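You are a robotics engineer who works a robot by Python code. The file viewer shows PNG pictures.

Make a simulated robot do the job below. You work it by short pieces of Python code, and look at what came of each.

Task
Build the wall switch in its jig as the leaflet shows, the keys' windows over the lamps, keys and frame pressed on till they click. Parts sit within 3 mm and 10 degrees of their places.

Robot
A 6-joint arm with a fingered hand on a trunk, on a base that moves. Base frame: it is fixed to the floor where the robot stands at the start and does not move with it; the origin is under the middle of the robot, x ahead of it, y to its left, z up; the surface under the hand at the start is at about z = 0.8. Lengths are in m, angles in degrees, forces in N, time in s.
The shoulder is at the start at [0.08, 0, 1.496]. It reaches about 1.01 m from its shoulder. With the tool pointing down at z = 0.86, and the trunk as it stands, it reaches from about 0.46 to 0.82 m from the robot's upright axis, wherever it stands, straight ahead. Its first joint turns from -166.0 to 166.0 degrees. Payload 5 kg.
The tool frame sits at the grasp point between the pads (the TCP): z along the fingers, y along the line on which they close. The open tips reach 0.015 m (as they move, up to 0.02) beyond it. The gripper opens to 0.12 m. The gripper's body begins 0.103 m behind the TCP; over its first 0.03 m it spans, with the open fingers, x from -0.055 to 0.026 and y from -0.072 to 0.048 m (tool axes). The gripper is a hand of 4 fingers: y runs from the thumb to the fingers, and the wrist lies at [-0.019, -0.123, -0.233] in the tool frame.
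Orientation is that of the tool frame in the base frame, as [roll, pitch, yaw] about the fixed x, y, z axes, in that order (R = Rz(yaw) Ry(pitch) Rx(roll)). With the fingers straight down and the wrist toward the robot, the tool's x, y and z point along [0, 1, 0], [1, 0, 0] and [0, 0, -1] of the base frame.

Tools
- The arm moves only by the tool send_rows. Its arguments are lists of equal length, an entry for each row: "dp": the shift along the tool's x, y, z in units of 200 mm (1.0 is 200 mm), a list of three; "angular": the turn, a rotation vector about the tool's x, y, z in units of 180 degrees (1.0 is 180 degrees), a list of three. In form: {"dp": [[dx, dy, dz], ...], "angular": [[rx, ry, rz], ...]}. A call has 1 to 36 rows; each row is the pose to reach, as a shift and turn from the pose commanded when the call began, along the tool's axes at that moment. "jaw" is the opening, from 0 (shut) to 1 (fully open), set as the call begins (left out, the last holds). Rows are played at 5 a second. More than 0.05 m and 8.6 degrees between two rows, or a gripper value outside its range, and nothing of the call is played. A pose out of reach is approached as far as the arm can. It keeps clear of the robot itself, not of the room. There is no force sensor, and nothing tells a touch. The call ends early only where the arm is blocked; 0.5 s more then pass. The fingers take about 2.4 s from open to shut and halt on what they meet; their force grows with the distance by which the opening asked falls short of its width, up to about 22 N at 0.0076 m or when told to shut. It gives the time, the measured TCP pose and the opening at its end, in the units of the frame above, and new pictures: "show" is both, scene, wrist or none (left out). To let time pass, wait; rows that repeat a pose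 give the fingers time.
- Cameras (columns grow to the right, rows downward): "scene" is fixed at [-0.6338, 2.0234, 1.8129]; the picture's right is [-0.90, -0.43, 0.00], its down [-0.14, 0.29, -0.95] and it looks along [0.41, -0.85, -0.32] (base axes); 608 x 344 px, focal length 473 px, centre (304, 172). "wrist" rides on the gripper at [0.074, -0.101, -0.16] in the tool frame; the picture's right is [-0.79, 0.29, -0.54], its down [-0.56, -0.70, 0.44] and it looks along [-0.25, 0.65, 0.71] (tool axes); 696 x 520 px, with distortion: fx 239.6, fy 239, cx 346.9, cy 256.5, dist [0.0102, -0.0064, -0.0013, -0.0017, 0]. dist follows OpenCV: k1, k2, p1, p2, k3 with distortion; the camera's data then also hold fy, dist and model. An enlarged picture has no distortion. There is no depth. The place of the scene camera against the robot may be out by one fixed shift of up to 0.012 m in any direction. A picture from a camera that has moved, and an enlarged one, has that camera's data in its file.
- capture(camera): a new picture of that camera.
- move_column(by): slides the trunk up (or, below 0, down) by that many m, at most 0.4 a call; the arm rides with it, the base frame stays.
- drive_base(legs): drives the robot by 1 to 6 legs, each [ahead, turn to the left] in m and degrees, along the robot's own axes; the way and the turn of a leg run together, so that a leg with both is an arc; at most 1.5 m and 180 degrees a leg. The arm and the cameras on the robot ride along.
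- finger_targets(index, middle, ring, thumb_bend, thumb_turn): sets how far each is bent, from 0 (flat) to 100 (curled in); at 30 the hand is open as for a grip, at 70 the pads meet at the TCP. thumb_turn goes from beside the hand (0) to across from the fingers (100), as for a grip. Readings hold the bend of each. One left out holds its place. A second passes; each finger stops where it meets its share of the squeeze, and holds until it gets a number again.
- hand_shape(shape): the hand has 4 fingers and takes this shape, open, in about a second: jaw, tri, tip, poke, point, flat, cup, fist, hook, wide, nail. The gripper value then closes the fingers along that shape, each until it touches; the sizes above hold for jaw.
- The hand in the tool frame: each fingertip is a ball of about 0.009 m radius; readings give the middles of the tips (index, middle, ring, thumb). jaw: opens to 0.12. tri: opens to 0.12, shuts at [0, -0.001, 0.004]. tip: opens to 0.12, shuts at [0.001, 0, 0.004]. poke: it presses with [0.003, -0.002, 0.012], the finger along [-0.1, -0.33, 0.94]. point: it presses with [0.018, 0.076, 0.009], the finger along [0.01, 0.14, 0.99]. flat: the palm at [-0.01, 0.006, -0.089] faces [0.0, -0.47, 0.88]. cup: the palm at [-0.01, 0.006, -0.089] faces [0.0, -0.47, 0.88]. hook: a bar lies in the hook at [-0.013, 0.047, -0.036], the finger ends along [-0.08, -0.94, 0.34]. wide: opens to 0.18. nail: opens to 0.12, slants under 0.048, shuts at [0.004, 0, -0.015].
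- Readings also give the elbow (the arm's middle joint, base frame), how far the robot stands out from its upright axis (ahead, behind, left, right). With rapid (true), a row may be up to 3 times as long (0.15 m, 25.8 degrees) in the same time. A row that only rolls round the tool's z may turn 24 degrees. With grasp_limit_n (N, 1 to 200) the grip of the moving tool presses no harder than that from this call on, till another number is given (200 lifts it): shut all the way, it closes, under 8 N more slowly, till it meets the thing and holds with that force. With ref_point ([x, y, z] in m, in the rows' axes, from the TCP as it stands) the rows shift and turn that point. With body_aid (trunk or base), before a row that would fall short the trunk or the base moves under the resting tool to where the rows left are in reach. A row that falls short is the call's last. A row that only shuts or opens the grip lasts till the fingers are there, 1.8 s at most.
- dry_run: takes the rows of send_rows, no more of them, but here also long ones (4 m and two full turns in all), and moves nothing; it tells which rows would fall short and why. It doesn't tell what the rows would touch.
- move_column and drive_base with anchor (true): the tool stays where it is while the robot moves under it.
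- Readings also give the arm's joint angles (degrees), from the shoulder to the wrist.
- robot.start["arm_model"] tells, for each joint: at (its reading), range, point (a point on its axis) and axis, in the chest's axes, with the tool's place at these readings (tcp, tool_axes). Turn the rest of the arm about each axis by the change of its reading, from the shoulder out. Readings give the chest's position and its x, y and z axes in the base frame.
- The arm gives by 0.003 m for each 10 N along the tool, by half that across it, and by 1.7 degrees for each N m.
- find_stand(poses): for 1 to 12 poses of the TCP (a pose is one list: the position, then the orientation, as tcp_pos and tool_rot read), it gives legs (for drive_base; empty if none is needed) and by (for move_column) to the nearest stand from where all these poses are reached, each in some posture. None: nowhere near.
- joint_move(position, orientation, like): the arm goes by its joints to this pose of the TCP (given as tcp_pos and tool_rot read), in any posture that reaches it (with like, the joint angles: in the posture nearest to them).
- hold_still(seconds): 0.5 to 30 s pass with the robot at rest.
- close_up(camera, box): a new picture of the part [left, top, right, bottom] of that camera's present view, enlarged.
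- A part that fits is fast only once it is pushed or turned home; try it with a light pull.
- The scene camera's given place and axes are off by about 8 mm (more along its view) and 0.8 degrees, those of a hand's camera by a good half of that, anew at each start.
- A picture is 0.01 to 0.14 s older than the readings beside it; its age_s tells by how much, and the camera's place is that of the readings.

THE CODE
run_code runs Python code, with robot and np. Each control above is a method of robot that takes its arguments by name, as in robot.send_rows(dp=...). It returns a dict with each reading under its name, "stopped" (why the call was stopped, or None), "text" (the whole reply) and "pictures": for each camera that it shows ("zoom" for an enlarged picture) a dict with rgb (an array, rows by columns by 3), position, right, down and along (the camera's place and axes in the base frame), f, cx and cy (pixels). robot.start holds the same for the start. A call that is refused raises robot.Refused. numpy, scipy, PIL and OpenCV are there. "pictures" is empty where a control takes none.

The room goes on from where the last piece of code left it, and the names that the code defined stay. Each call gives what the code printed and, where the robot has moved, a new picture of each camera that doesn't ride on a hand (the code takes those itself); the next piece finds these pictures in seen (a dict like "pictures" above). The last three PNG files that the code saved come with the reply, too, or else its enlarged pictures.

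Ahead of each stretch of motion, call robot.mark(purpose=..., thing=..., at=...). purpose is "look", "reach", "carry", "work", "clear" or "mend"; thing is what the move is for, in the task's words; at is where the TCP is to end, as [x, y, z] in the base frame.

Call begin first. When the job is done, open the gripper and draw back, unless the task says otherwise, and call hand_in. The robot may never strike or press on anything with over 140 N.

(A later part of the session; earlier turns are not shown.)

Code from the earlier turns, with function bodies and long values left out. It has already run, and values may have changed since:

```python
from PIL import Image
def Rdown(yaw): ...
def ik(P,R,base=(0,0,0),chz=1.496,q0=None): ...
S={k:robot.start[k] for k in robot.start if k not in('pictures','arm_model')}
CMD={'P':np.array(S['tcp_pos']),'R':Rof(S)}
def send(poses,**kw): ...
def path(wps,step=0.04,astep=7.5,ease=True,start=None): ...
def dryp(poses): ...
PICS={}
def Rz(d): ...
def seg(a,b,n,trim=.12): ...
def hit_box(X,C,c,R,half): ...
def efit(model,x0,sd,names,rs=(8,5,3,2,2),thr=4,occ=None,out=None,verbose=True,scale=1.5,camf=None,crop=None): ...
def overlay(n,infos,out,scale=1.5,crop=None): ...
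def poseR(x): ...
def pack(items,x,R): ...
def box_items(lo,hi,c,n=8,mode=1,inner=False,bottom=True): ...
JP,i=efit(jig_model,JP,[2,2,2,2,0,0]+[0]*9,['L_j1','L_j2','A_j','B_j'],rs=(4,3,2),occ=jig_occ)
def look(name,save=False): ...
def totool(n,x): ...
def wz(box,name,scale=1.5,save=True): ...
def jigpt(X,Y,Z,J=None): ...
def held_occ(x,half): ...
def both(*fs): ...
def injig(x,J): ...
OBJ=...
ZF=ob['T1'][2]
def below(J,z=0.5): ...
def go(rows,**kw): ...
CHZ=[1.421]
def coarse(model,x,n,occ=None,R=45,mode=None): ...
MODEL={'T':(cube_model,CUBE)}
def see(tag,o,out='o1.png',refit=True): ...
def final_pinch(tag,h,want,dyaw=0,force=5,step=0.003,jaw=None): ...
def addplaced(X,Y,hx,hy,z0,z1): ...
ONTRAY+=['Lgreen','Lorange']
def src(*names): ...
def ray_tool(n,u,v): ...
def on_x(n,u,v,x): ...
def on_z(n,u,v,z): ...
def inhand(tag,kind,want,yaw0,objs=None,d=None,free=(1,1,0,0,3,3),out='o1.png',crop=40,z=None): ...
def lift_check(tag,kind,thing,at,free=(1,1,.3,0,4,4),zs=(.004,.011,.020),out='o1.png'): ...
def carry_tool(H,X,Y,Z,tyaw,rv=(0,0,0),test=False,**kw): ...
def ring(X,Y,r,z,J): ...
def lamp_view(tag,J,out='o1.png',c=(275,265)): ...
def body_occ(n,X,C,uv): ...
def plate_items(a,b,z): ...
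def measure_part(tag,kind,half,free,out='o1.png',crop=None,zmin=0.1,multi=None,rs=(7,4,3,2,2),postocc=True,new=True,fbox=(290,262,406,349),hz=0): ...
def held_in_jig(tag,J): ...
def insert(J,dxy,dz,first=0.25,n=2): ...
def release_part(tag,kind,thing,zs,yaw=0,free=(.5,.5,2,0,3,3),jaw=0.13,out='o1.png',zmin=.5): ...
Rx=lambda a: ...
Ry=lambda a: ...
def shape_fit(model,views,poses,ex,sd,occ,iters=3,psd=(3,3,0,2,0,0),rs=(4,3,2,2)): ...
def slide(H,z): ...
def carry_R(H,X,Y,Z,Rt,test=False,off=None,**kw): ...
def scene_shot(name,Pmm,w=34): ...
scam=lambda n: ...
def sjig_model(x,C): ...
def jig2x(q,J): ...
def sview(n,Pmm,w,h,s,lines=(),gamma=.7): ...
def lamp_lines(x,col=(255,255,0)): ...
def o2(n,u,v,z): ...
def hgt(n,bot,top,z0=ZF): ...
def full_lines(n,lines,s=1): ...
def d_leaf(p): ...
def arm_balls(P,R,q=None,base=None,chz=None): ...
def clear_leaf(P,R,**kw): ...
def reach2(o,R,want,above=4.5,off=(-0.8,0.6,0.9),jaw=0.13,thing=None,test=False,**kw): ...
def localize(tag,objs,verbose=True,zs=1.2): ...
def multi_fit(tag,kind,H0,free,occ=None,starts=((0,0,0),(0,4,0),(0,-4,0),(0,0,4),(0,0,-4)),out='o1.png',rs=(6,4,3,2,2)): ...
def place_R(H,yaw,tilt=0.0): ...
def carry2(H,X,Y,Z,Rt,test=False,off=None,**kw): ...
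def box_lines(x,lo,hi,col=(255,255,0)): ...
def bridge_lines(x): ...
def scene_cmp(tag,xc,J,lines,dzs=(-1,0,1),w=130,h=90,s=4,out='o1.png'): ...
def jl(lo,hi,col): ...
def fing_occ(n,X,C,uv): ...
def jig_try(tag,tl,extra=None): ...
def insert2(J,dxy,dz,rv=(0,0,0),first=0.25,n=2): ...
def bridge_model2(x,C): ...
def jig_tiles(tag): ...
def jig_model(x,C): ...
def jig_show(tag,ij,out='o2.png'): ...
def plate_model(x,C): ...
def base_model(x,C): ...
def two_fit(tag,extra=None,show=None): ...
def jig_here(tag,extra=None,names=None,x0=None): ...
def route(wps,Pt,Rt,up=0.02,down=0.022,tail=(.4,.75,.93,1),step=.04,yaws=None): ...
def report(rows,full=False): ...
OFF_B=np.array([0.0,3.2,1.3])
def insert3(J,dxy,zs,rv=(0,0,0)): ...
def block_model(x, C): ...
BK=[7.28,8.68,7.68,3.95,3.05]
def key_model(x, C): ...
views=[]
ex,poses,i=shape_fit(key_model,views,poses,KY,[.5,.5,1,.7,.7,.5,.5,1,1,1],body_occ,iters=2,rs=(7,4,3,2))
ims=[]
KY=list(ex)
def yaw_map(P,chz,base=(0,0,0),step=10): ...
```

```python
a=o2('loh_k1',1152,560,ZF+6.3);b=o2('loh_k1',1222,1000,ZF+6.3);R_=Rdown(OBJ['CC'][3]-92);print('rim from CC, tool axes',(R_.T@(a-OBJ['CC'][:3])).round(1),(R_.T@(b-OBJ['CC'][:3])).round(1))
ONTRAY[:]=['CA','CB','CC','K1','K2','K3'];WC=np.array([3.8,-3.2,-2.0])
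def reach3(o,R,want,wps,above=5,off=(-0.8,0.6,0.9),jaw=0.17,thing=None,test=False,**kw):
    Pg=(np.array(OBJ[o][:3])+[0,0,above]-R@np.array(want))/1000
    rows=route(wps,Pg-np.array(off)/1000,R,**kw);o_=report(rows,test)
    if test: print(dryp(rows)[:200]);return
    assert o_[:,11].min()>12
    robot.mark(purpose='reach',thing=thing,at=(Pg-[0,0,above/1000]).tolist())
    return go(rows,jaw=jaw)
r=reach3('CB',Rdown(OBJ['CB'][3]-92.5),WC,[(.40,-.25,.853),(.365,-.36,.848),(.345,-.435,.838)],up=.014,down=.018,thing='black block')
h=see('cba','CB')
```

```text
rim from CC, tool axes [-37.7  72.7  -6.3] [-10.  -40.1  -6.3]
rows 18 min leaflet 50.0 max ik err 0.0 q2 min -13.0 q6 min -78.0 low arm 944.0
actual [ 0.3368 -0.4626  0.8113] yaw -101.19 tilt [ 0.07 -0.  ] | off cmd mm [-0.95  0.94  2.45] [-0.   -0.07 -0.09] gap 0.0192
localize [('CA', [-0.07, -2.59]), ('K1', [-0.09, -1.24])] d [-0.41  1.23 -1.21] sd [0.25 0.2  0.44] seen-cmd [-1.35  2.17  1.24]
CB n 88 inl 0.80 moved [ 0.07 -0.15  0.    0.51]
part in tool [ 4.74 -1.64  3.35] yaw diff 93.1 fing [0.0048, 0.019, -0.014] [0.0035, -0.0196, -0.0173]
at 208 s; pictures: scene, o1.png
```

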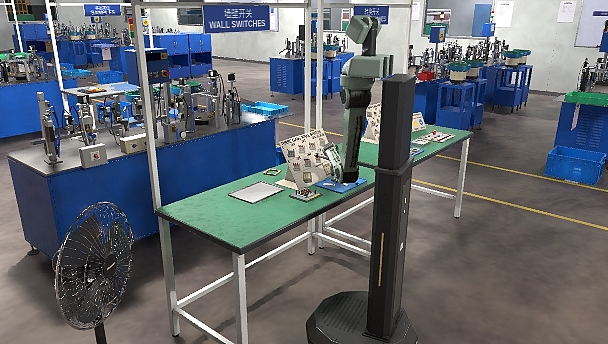

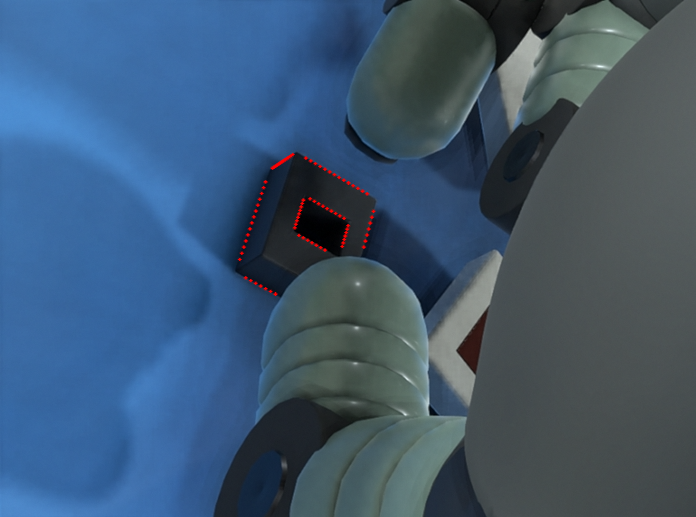

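```python
WC=np.array([3.8,-2.8,-1.9])
final_pinch('cba',h,WC,force=4)
ONTRAY.remove('CB')
H=inhand('cbb','C',WC,OBJ['CB'][3],free=(1,1,0,4,2,2),out='o2.png')
TGT=np.array([0,-23.92]);H=lift_check('cbc','C','black block',(jigpt(*TGT,20)/1000),free=(1,1,.05,4,4,4))
```

```text
part in tool [ 4.74 -1.64  3.35] want [ 3.8 -2.8 -1.9]
down: tcp-cmd [0.2 2.  2.7] [0.0048, 0.019, -0.014] [0.0035, -0.0196, -0.0173]
pinched 0.0114 [0.0048, 0.0142, -0.0135] [0.003, -0.0189, -0.0154]
actual [ 0.3381 -0.4637  0.805 ] yaw -101.23 tilt [ 0.03 -0.07] | off cmd mm [-0.33  1.16  1.37] [-0.07 -0.03 -0.13] gap 0.0114
localize [('CA', [1.38, -0.92]), ('K1', [1.94, -0.98])] d [-1.77  0.99  0.09] sd [0.26 0.21 0.44] seen-cmd [-2.1   2.15  1.46]
fit [ 342.74 -460.08  806.65   -6.93   -2.84    0.05    7.28    8.68    7.68    3.95    3.05] n 75/78 inl 0.72 med 0.30 sd [0.06 0.06 0.   0.42 0.61 0.44 0.   0.   0.   0.   0.  ]
H [ 3.83 -4.41 -1.7 ] yaw in hand 94.3 up in tool [-0.1 -2.8]
actual [ 0.3362 -0.4626  0.8254] yaw -101.22 tilt [0.12 0.01] | off cmd mm [-2.26  2.25  1.81] [ 0.01 -0.12 -0.12] gap 0.0113
fit [ 340.86 -458.96  827.11   -6.4    -3.68    0.38    7.28    8.68    7.68    3.95    3.05] n 75/77 inl 0.96 med 0.16 sd [0.05 0.06 0.05 0.34 0.66 0.44 0.   0.   0.   0.   0.  ]
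[ 3.87 -4.46 -1.7 ] up in tool [ 0.2 -3.7] [0.0048, 0.0142, -0.0135] [0.003, -0.0189, -0.0154] 0.0113
at 211 s; pictures: scene, o2.png, o1.png
```

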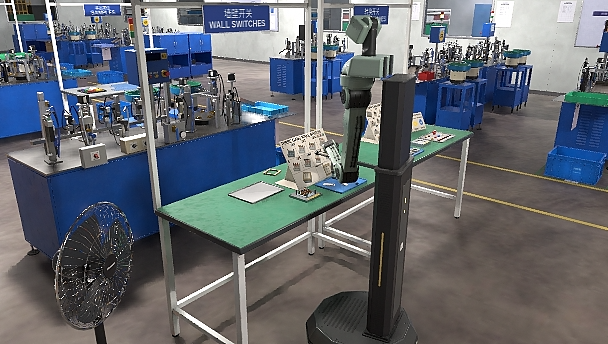

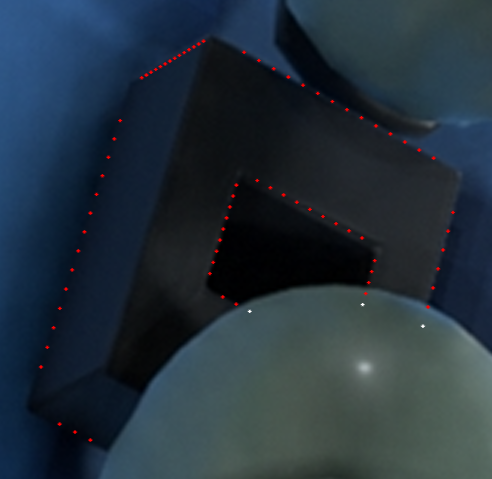

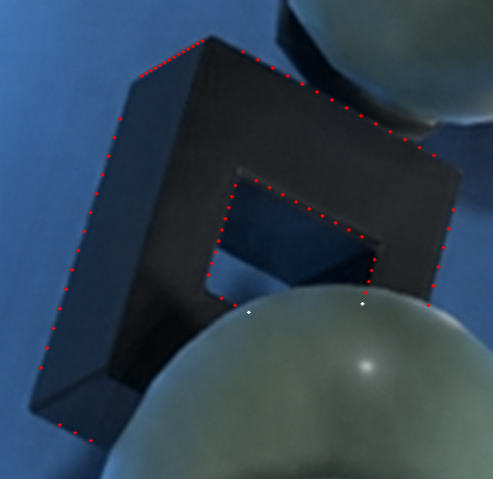

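```python
H=slide(H,-0.9);Rt=Rz(-.1)@place_R(H,JP[3],.7);OFF_A=np.array([-1.9,0.4,1.6])
Pt=(jigpt(*TGT,26.6)-Rt@H[0]-OFF_A)/1000
rows=route([(.345,-.435,.838),(.37,-.34,.85),(.398,-.245,.853)],Pt,Rt,up=0,down=.007,tail=(.45,.8,.95,1,1));o=report(rows)
assert o[:,11].min()>20
r=go(rows)
def block_lines(x): return box_lines(x,[-7.28,-8.68,0],[7.28,8.68,7.68])
q,J,xc=measure_part('cbd','C',(7.5,9,4),(1,1,.05,3,3,3),out='o2.png')
scene_cmp('cbd',xc,J,block_lines,dzs=(-1,0,1),s=5)
```

```text
rows 12 min leaflet 82.0 max ik err 0.0 q2 min -2.0 q6 min -107.0 low arm 945.0
actual [ 0.4051 -0.2112  0.8433] yaw -109.36 tilt [0.61 2.14] | off cmd mm [-1.85  1.15  1.8 ] [-0.28  0.38  0.19] gap 0.0113
base in plate [ 0.16 -0.16  0.2 ] 114 0.95
part inl 0.89 n 70, jig inl 0.81 n 168 in hand [ 3.68 -4.02 -0.9 ] [0.0048, 0.0142, -0.0135] [0.0016, -0.0178, -0.0167] 
PART IN JIG [ -0.43 -24.24  26.52  -0.09  -1.46   0.97] up(deg) [1.  1.5] sd [0.05 0.05 0.05 0.31 0.56 0.47] jig sd [0.02 0.01 0.05] tool seen - cmd [-2.56  0.19  1.54]
-1 [  0.04 -23.71  27.54  -0.09  -1.46   0.97]
0 [ -0.43 -24.24  26.52  -0.09  -1.46   0.97]
1 [ -0.9  -24.77  25.49  -0.09  -1.46   0.97]
at 214 s; pictures: scene, o2.png, o1.png
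```

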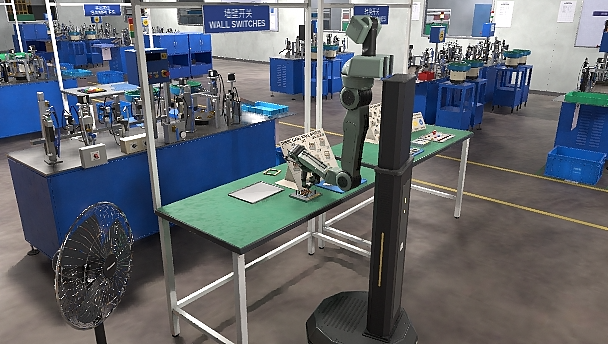

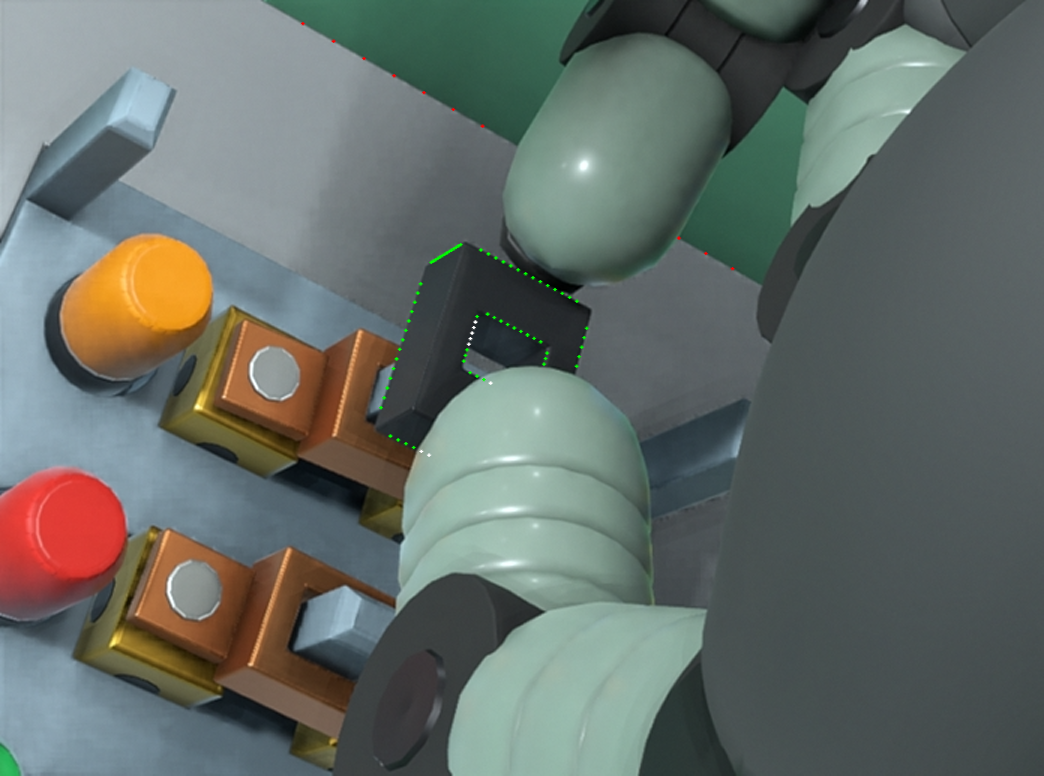

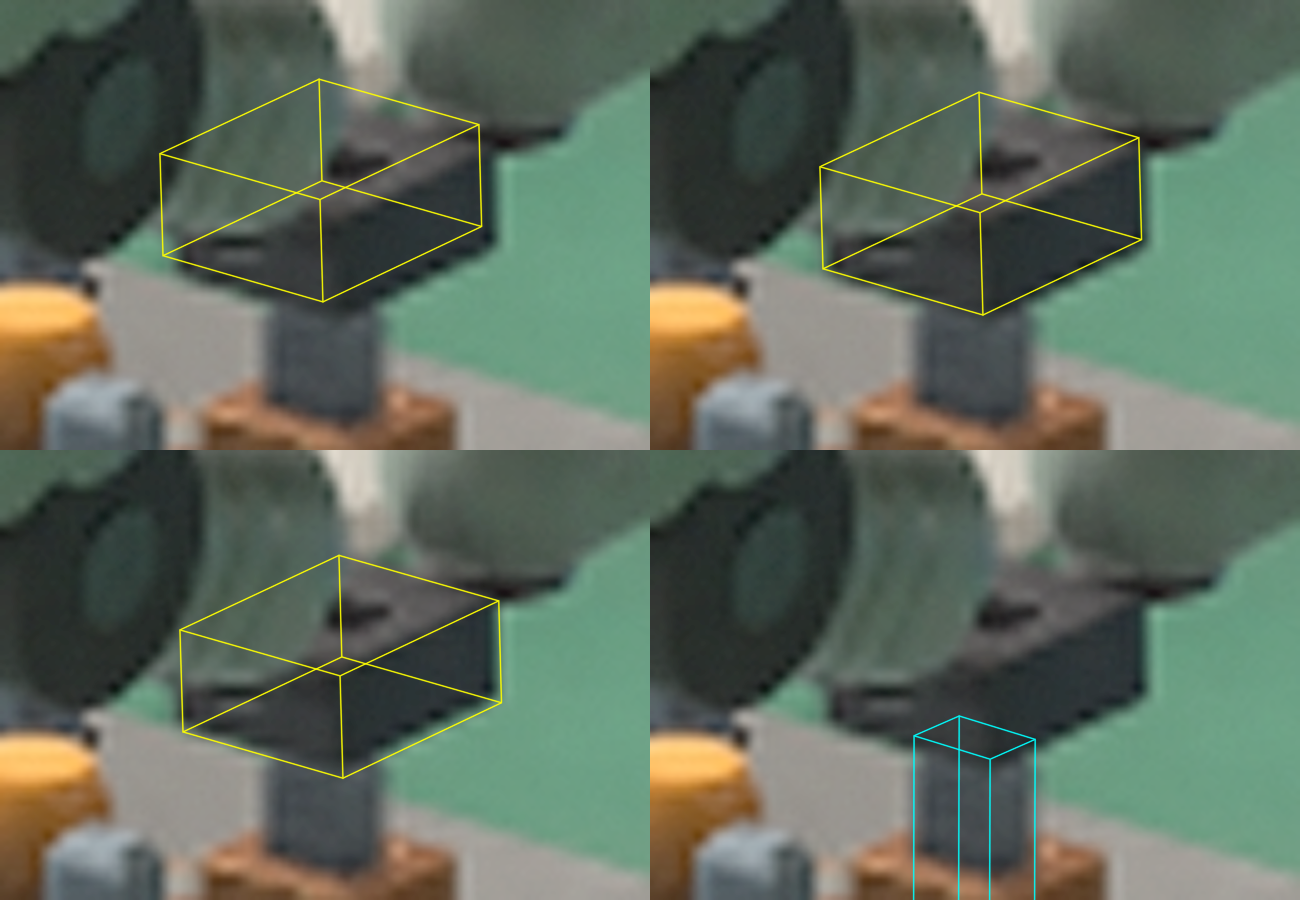

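```python
H=slide(totool('cbd_f',xc),-0.6)
r=insert3(J,(0.55,0.4),(.5,1.2,2.5,4.0,5.3),rv=(1,-.5,0))
q,J,xc=measure_part('cbe','C',(7.5,9,4),(1,1,.05,3,3,3),out='o2.png',postocc=False)
scene_cmp('cbe',xc,J,block_lines,dzs=(-1,0,1),s=4)
```

```text
actual [ 0.4069 -0.2104  0.8375] yaw -109.40 tilt [1.72 2.93] | off cmd mm [-0.68  1.62  1.48] [-0.33  0.    0.11] gap 0.0113
base in plate [-0.12 -0.04  0.26] 95 0.89
part inl 0.88 n 74, jig inl 0.80 n 162 in hand [ 3.61 -3.79 -0.61] [0.0048, 0.0142, -0.0135] [0.0016, -0.0178, -0.0167] 
PART IN JIG [  0.35 -23.19  21.09  -0.3   -0.43  -0.59] up(deg) [-0.6  0.4] sd [0.05 0.06 0.05 0.33 0.62 0.41] jig sd [0.02 0.01 0.05] tool seen - cmd [-2.01  0.97  1.69]
-1 [  0.81 -22.68  22.13  -0.3   -0.43  -0.59]
0 [  0.35 -23.19  21.09  -0.3   -0.43  -0.59]
1 [ -0.11 -23.7   20.05  -0.3   -0.43  -0.59]
at 215 s; pictures: scene, o2.png, o1.png
```

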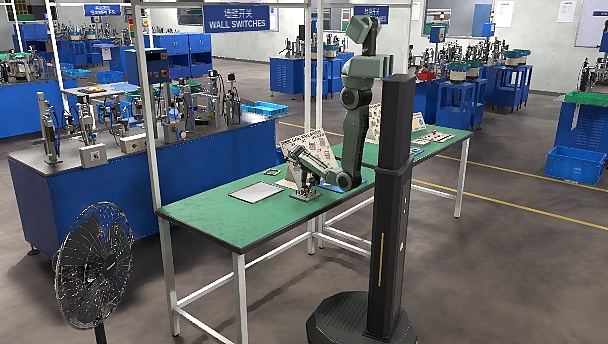

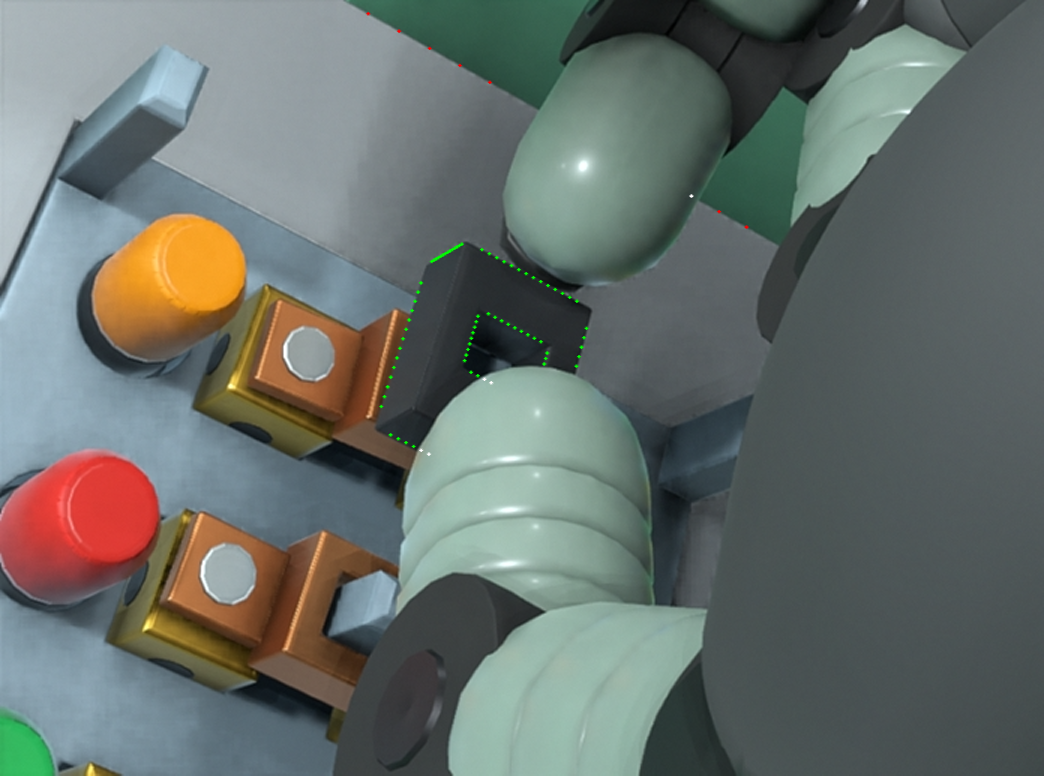

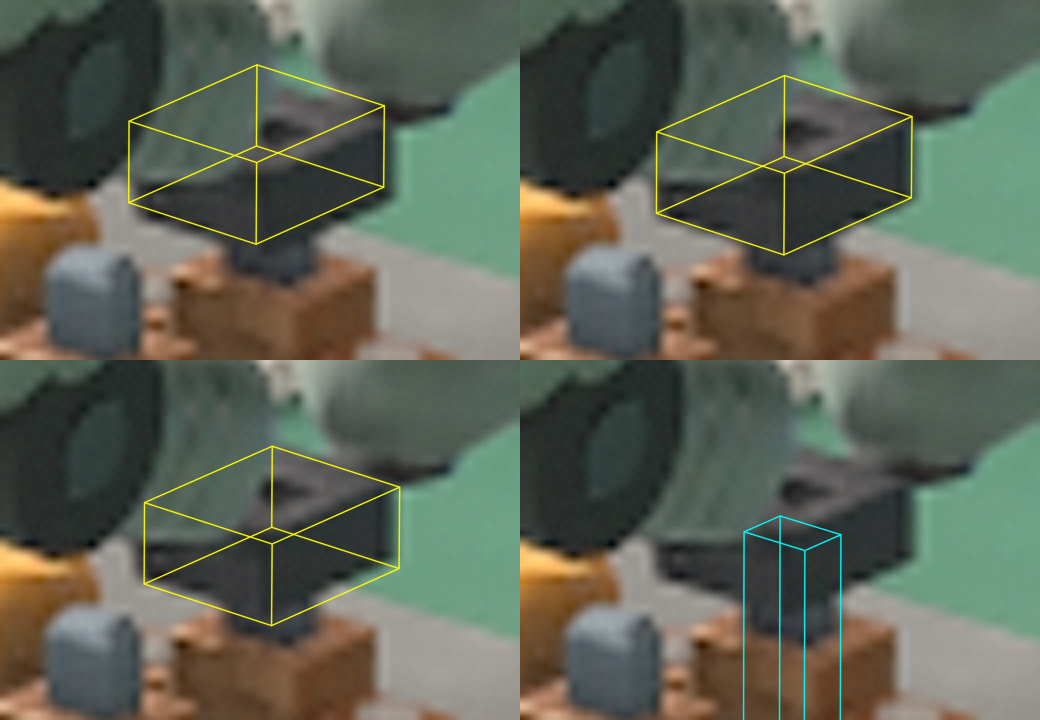

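```python
r=insert3(J,(-0.1,-0.25),(.8,1.6))
q=release_part('cbf','C','black block',(15.2,17,19),free=(.5,.5,2,4,3,3),zmin=14,jaw=0.165)
z=scene_shot('cbf_s',jigpt(0,0,14),w=24);Image.fromarray(sview('cbf_s',jigpt(0,0,16),260,170,4)).save('o2.png')
```

```text
actual [ 0.4052 -0.2116  0.8358] yaw -109.42 tilt [1.67 3.06] | off cmd mm [-2.18  0.66  1.32] [-0.19  0.05  0.09] gap 0.0201
base in plate [-0.1  -0.08  0.22] 103 0.85
seated: [  0.32 -23.21  16.66  -1.35   0.33   0.17] n 74 inl 0.97 jig inl 0.83
at 217 s; pictures: scene, o1.png, o2.png
```

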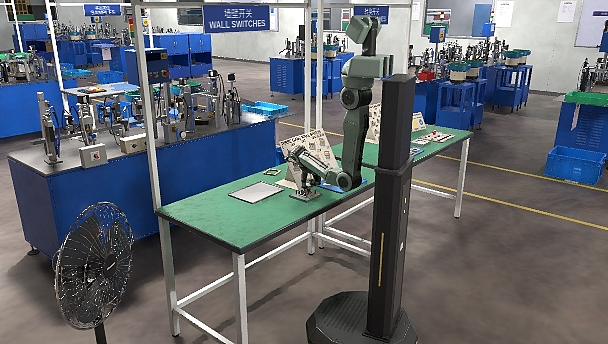

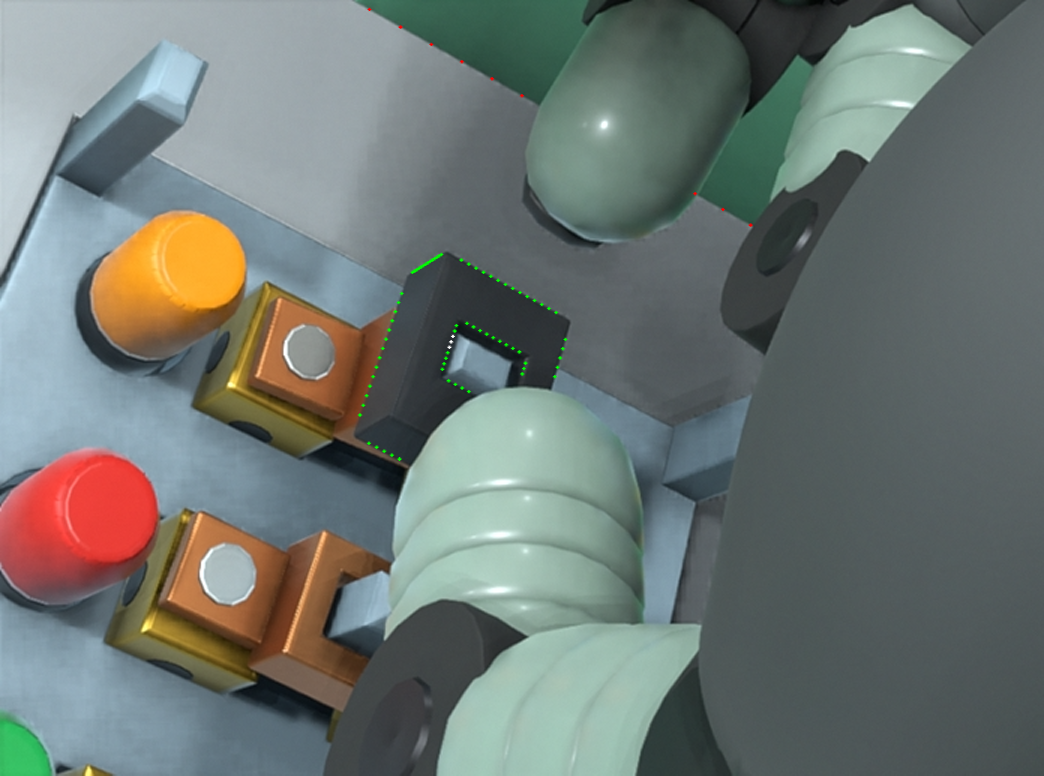

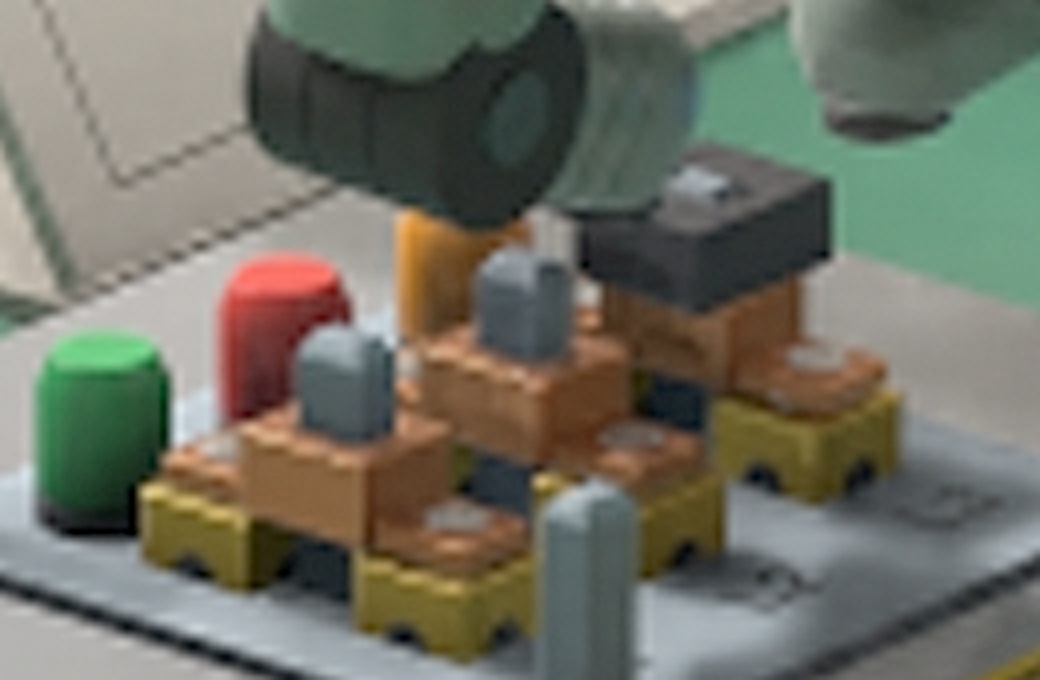

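```python
addplaced(0,-23.92,7.4,8.8,16,24);BOFF=np.array([0.0,-0.12,0.22])
WC=np.array([3.8,-3.2,-2.4])
r=reach3('CA',Rdown(OBJ['CA'][3]-93),WC,[(.398,-.25,.852),(.378,-.38,.848),(.366,-.49,.838)],up=.012,down=.018,thing='black block',off=(-1.5,2.0,1.3))
h=see('caa','CA')
```

```text
rows 14 min leaflet 35.0 max ik err 0.0 q2 min -2.0 q6 min -107.0 low arm 945.0
actual [ 0.3631 -0.5223  0.8105] yaw -100.23 tilt [ 0.01 -0.13] | off cmd mm [-1.7   0.62  2.43] [-0.13 -0.01  0.17] gap 0.0202
localize [('CC', [1.63, -1.62]), ('K2', [1.32, -1.42])] d [-1.18  1.46  0.18] sd [0.84 0.35 0.7 ] seen-cmd [-2.88  2.09  2.61]
CA n 89 inl 0.85 moved [-0.27 -0.95  0.    0.08]
part in tool [ 5.08 -2.38  3.91] yaw diff 92.9 fing [0.0038, 0.0188, -0.0134] [0.0033, -0.0196, -0.0162]
at 220 s; pictures: scene, o1.png
```

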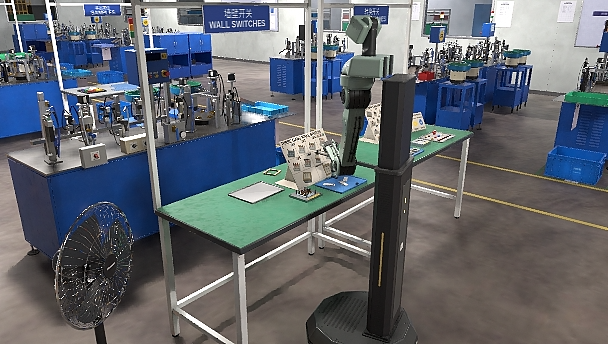

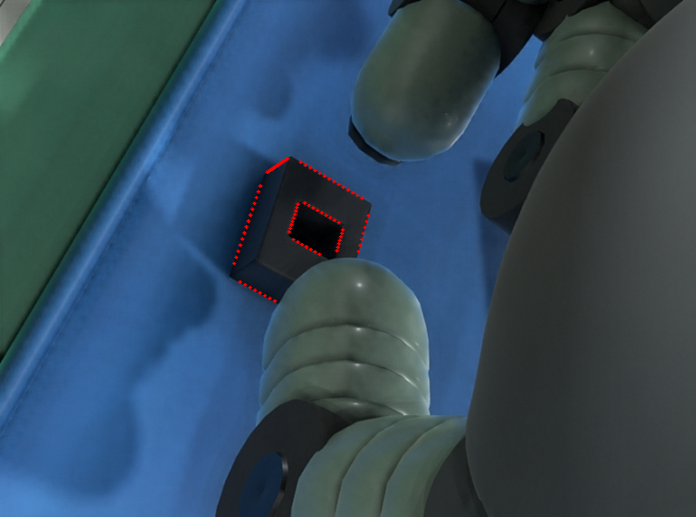

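```python
final_pinch('caa',h,np.array([3.9,-3.2,-2.1]),force=4)
ONTRAY.remove('CA')
H=inhand('cab','C',WC,OBJ['CA'][3],free=(1,1,0,4,2,2),out='o2.png')
TGT=np.array([0,0.]);H=lift_check('cac','C','black block',(jigpt(*TGT,20)/1000),free=(1,1,.05,4,4,4))
```

```text
part in tool [ 5.08 -2.38  3.91] want [ 3.9 -3.2 -2.1]
down: tcp-cmd [-0.9  1.1  2.2] [0.0038, 0.0188, -0.0134] [0.0033, -0.0196, -0.0162]
pinched 0.01 [0.0047, 0.0138, -0.0137] [0.0034, -0.0179, -0.0161]
actual [ 0.3641 -0.5235  0.8042] yaw -100.12 tilt [-0.04 -0.17] | off cmd mm [-1.71  0.45  2.2 ] [-0.17  0.04  0.28] gap 0.01
localize [('CC', [2.57, -1.82]), ('K2', [1.73, -1.65])] d [-1.46  1.7   0.39] sd [0.88 0.37 0.7 ] seen-cmd [-3.17  2.15  2.59]
fit [ 368.61 -519.55  806.35   -4.81   -2.69   -0.2     7.28    8.68    7.68    3.95    3.05] n 67/67 inl 0.88 med 0.21 sd [0.05 0.08 0.   0.49 0.89 0.44 0.   0.   0.   0.   0.  ]
H [ 3.75 -4.71 -2.14] yaw in hand 95.3 up in tool [-0.5 -2.5]
actual [ 0.3668 -0.5226  0.8263] yaw -100.17 tilt [ 0.05 -0.18] | off cmd mm [0.99 1.39 4.27] [-0.18 -0.05  0.23] gap 0.0092
fit [ 371.88 -518.41  828.43   -6.23   -0.4     0.26    7.28    8.68    7.68    3.95    3.05] n 69/70 inl 0.86 med 0.10 sd [0.05 0.06 0.05 0.3  0.63 0.38 0.   0.   0.   0.   0.  ]
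[ 4.28 -5.   -2.14] up in tool [ 0.3 -0.2] [0.005, 0.0133, -0.0142] [0.0034, -0.0179, -0.0161] 0.0092
at 224 s; pictures: scene, o2.png, o1.png
```

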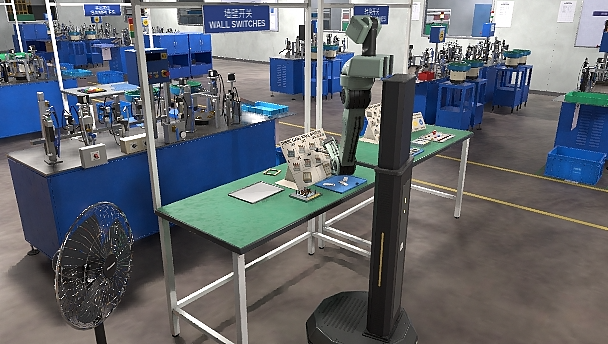

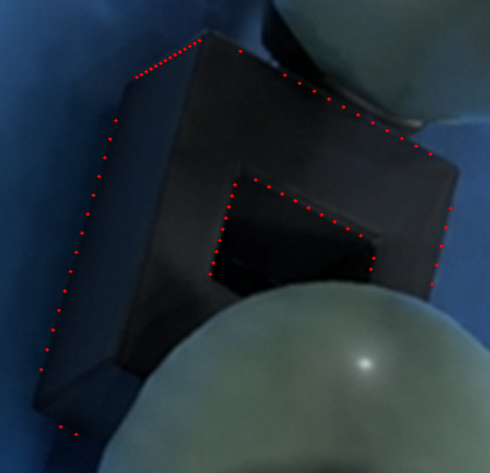

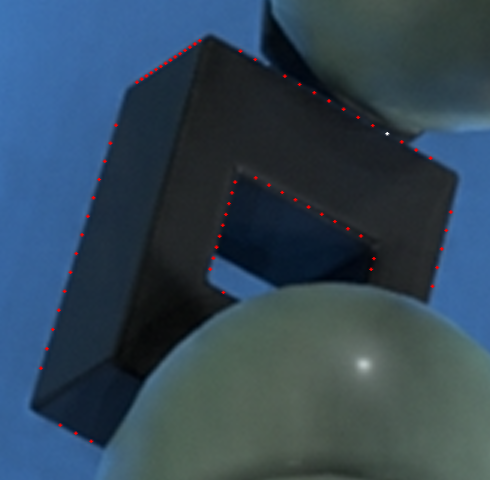

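```python
H=slide(H,-1.1);Rt=Rz(-.15)@place_R(H,JP[3],0);OFF_A=np.array([-2.2,0.6,1.6])
Pt=(jigpt(*TGT,26.6)-Rt@H[0]-OFF_A)/1000
rows=route([(.366,-.49,.838),(.378,-.36,.85),(.403,-.222,.853)],Pt,Rt,up=0,down=.007,tail=(.45,.8,.95,1,1));o=report(rows)
assert o[:,11].min()>20
r=go(rows)
q,J,xc=measure_part('cad','C',(7.5,9,4),(1,1,.05,3,3,3),out='o2.png')
scene_cmp('cad',xc,J,block_lines,dzs=(-1,0,1),s=4)
```

```text
rows 14 min leaflet 51.0 max ik err 0.0 q2 min -2.0 q6 min -109.0 low arm 945.0
actual [ 0.4109 -0.1895  0.8427] yaw -108.60 tilt [-0.01 -0.09] | off cmd mm [-1.89  0.26  1.29] [-0.09  0.01  0.1 ] gap 0.0092
base in plate [ 0.34  0.34 -0.08] 104 0.98
part inl 0.83 n 69, jig inl 0.77 n 176 in hand [ 4.14 -4.43 -1.1 ] [0.005, 0.0133, -0.0142] [0.0034, -0.0179, -0.0161] 
PART IN JIG [ 0.45 -0.97 26.78  0.48 -0.43  1.06] up(deg) [1.1 0.4] sd [0.06 0.06 0.05 0.44 0.86 0.52] jig sd [0.02 0.02 0.06] tool seen - cmd [-2.31 -0.41  1.76]
-1 [ 0.92 -0.4  27.78  0.48 -0.43  1.06]
0 [ 0.45 -0.97 26.78  0.48 -0.43  1.06]
1 [-0.01 -1.54 25.78  0.48 -0.43  1.06]
at 226 s; pictures: scene, o2.png, o1.png
```

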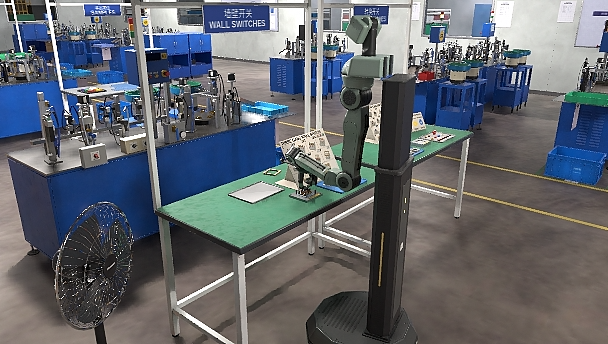

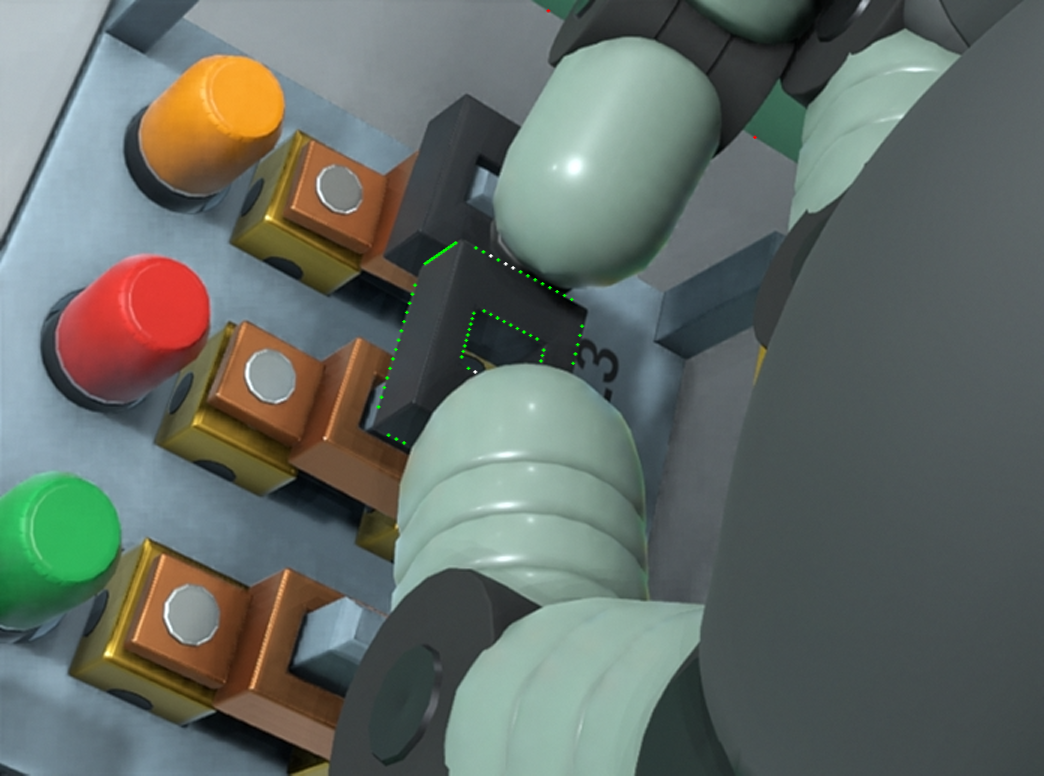

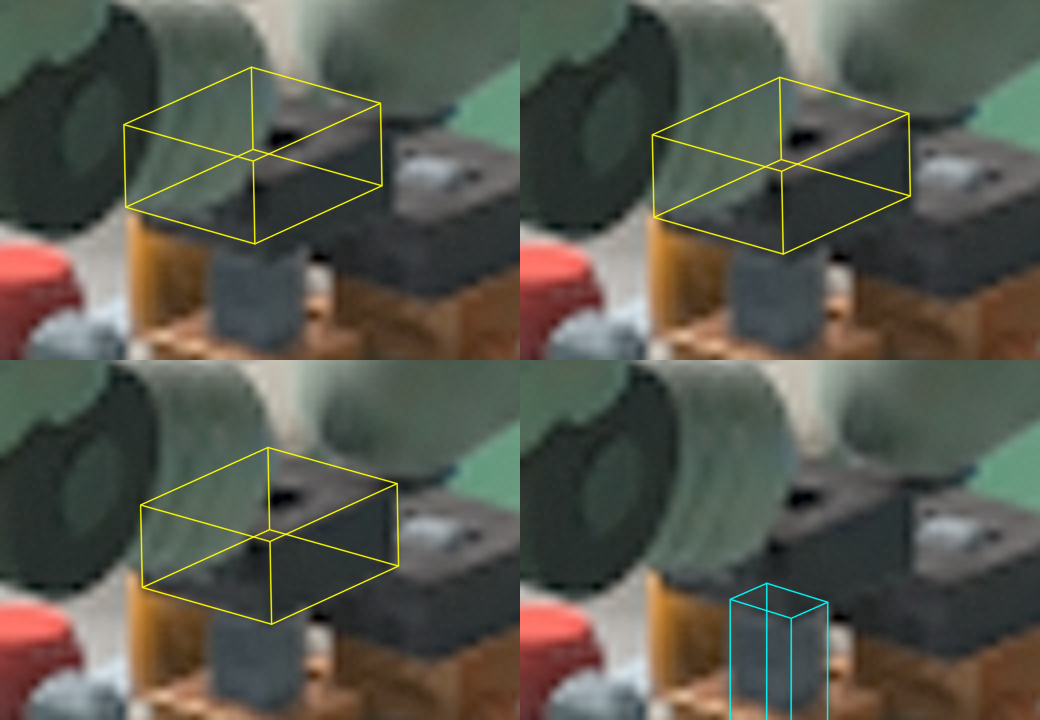

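```python
H=slide(totool('cad_f',xc),-0.9)
r=insert3(J,(-0.5,0.55),(.6,1.4,2.0))
q,J,xc=measure_part('cae','C',(7.5,9,4),(1,1,.05,3,3,3),out=None,postocc=False)
scene_cmp('cae',xc,J,block_lines,dzs=(-1,0,1),s=4)
```

```text
actual [ 0.4116 -0.1888  0.8411] yaw -108.65 tilt [ 0.12 -0.04] | off cmd mm [-0.94  0.33  1.69] [-0.04 -0.12  0.06] gap 0.0092
base in plate [ 0.32  0.33 -0.08] 97 0.98
part inl 0.76 n 70, jig inl 0.76 n 173 in hand [ 4.1 -4.2 -0.9] [0.005, 0.0133, -0.0142] [0.0034, -0.0179, -0.0161] 
PART IN JIG [-0.01 -0.33 24.86 -0.81 -1.41  1.66] up(deg) [1.7 1.4] sd [0.07 0.07 0.05 0.52 0.8  0.68] jig sd [0.02 0.02 0.06] tool seen - cmd [-2.13 -0.11  2.04]
-1 [ 0.45  0.24 25.86 -0.81 -1.41  1.66]
0 [-0.01 -0.33 24.86 -0.81 -1.41  1.66]
1 [-0.48 -0.9  23.86 -0.81 -1.41  1.66]
at 227 s; pictures: scene, o1.png
```

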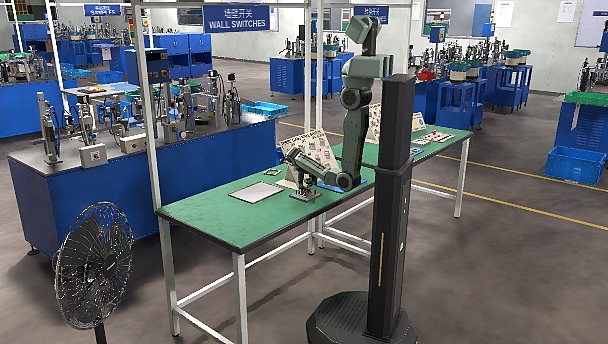

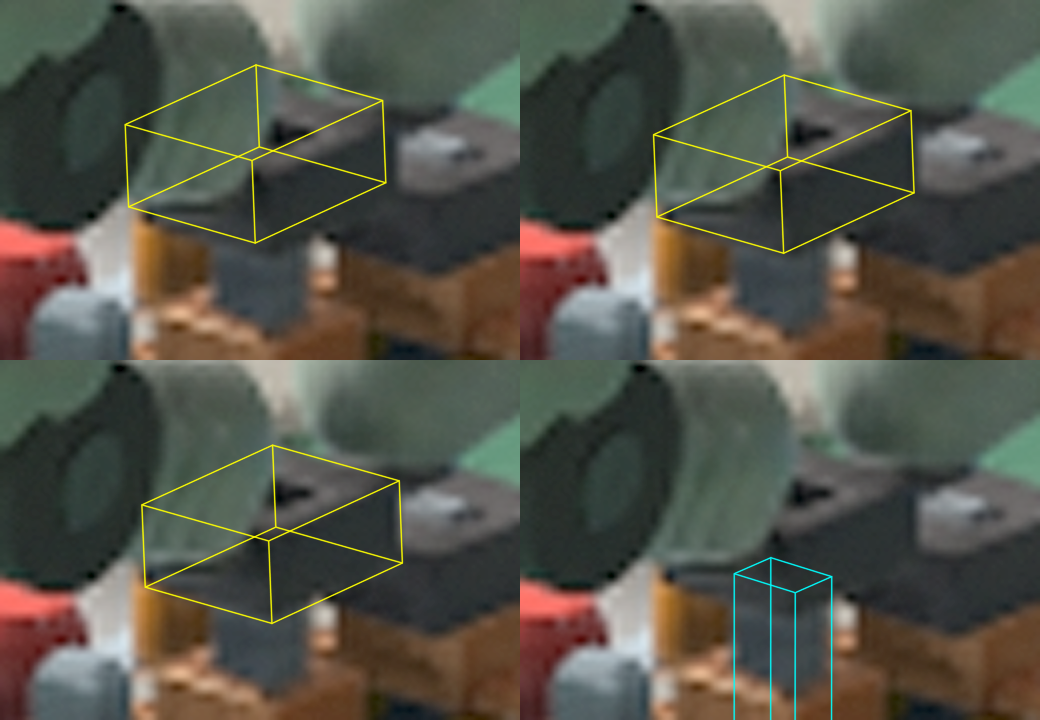

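```python
r=insert3(J,(0.1,0.35),(.6,1.8,3.0,3.9))
q,J,xc=measure_part('caf','C',(7.5,9,4),(1,1,.05,3,3,3),out='o2.png',postocc=False)
scene_cmp('caf',xc,J,block_lines,dzs=(-1,0,1),s=4)
```

```text
actual [ 0.4122 -0.188   0.8368] yaw -108.66 tilt [ 0.06 -0.03] | off cmd mm [-0.5   0.78  1.29] [-0.03 -0.06  0.05] gap 0.0092
base in plate [ 0.22  0.28 -0.01] 78 1.0
part inl 0.75 n 73, jig inl 0.73 n 172 in hand [ 4.14 -4.19 -0.91] [0.005, 0.0133, -0.0142] [0.0034, -0.0179, -0.0161] 
PART IN JIG [ 0.21 -0.22 19.58  0.24 -0.94  0.04] up(deg) [0.  0.9] sd [0.06 0.06 0.05 0.41 0.67 0.49] jig sd [0.03 0.02 0.06] tool seen - cmd [-2.11 -0.34  0.65]
-1 [ 0.67  0.35 20.58  0.24 -0.94  0.04]
0 [ 0.21 -0.22 19.58  0.24 -0.94  0.04]
1 [-0.25 -0.79 18.57  0.24 -0.94  0.04]
at 228 s; pictures: scene, o2.png, o1.png
```

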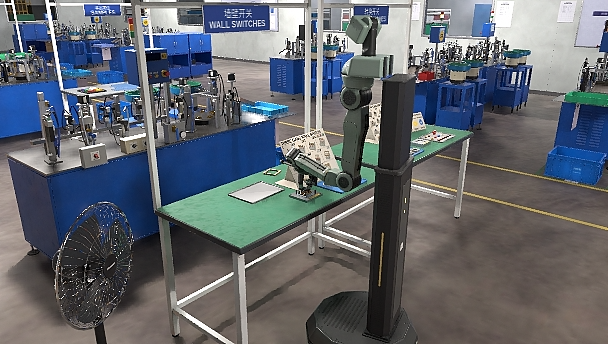

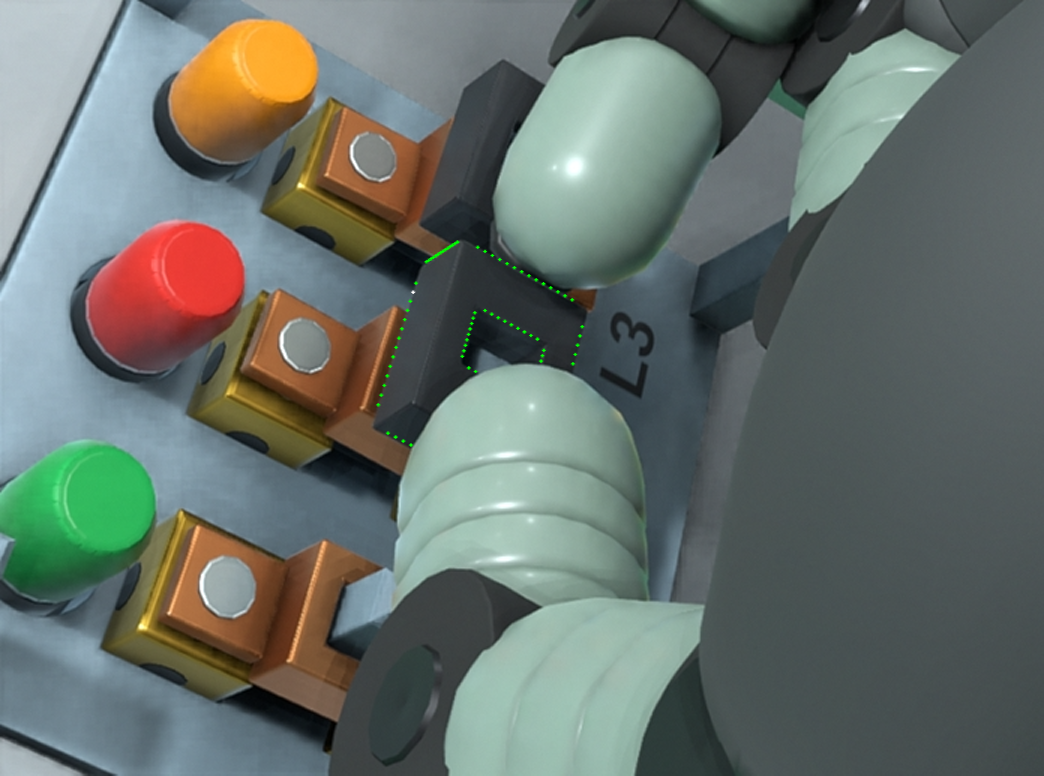

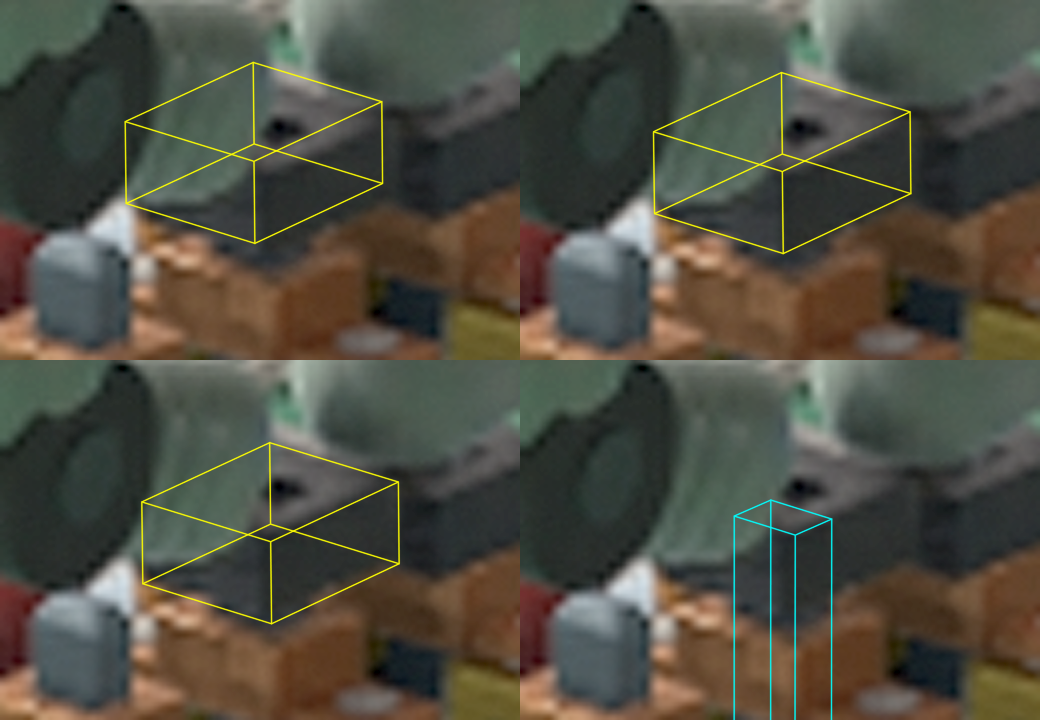

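```python
CMD['P']=CMD['P'].copy()
def release_part(tag,kind,thing,zs,yaw=0,free=(.5,.5,2,0,3,3),jaw=0.13,out='o1.png',zmin=.5,rise=0,half=(7,7,10)):
    model,ex=MODEL[kind];robot.mark(purpose='clear',thing=thing,at=(CMD['P']+[0,0,.04]).tolist())
    send([(CMD['P']+[0,0,rise/1000],CMD['R'])]*(3 if rise else 1),jaw=jaw);look(tag);wz([290,262,406,349],tag+'_f',save=False);jig_tiles(tag)
    J,ij=jig_here(tag,held_occ(np.r_[jigpt(*TGT,zs[0]),JP[3],0,0],half));best=None
    for z in zs:
        x,i=efit(model,np.r_[jigpt(*TGT,z,J),J[3]+yaw,0,0,ex],list(free)+[0]*len(ex),[tag+'_f'],occ=both(fing_occ,body_occ,below(J,zmin)),rs=(8,5,3,2,2),verbose=False)
        if best is None or i['n']*i['inl']>best[1]['n']*best[1]['inl']: best=x,i
    x,i=best;q=injig(x,J);print('seated:',q.round(2),'n',i['n'],'inl %.2f'%i['inl'],'jig inl %.2f'%ij['inl'],S['finger_gap']);overlay(tag+'_f',[ij,i],out);return q
q=release_part('cag','C','black block',(16.3,18),free=(.5,.5,2,4,3,3),zmin=14,jaw=0.16,rise=1.3)
z=scene_shot('cag_s',jigpt(0,0,14),w=24);Image.fromarray(sview('cag_s',jigpt(0,0,16),260,170,4)).save('o2.png')
```

```text
actual [ 0.4122 -0.1887  0.8377] yaw -108.56 tilt [ 0.06 -0.14] | off cmd mm [-0.48  0.07  0.84] [-0.14 -0.06  0.15] gap 0.0205
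base in plate [ 0.17  0.25 -0.  ] 75 1.0
seated: [ 0.61  0.35 16.97  0.42 -1.46 -3.81] n 77 inl 0.83 jig inl 0.71 0.0205
at 229 s; pictures: scene, o1.png, o2.png
```

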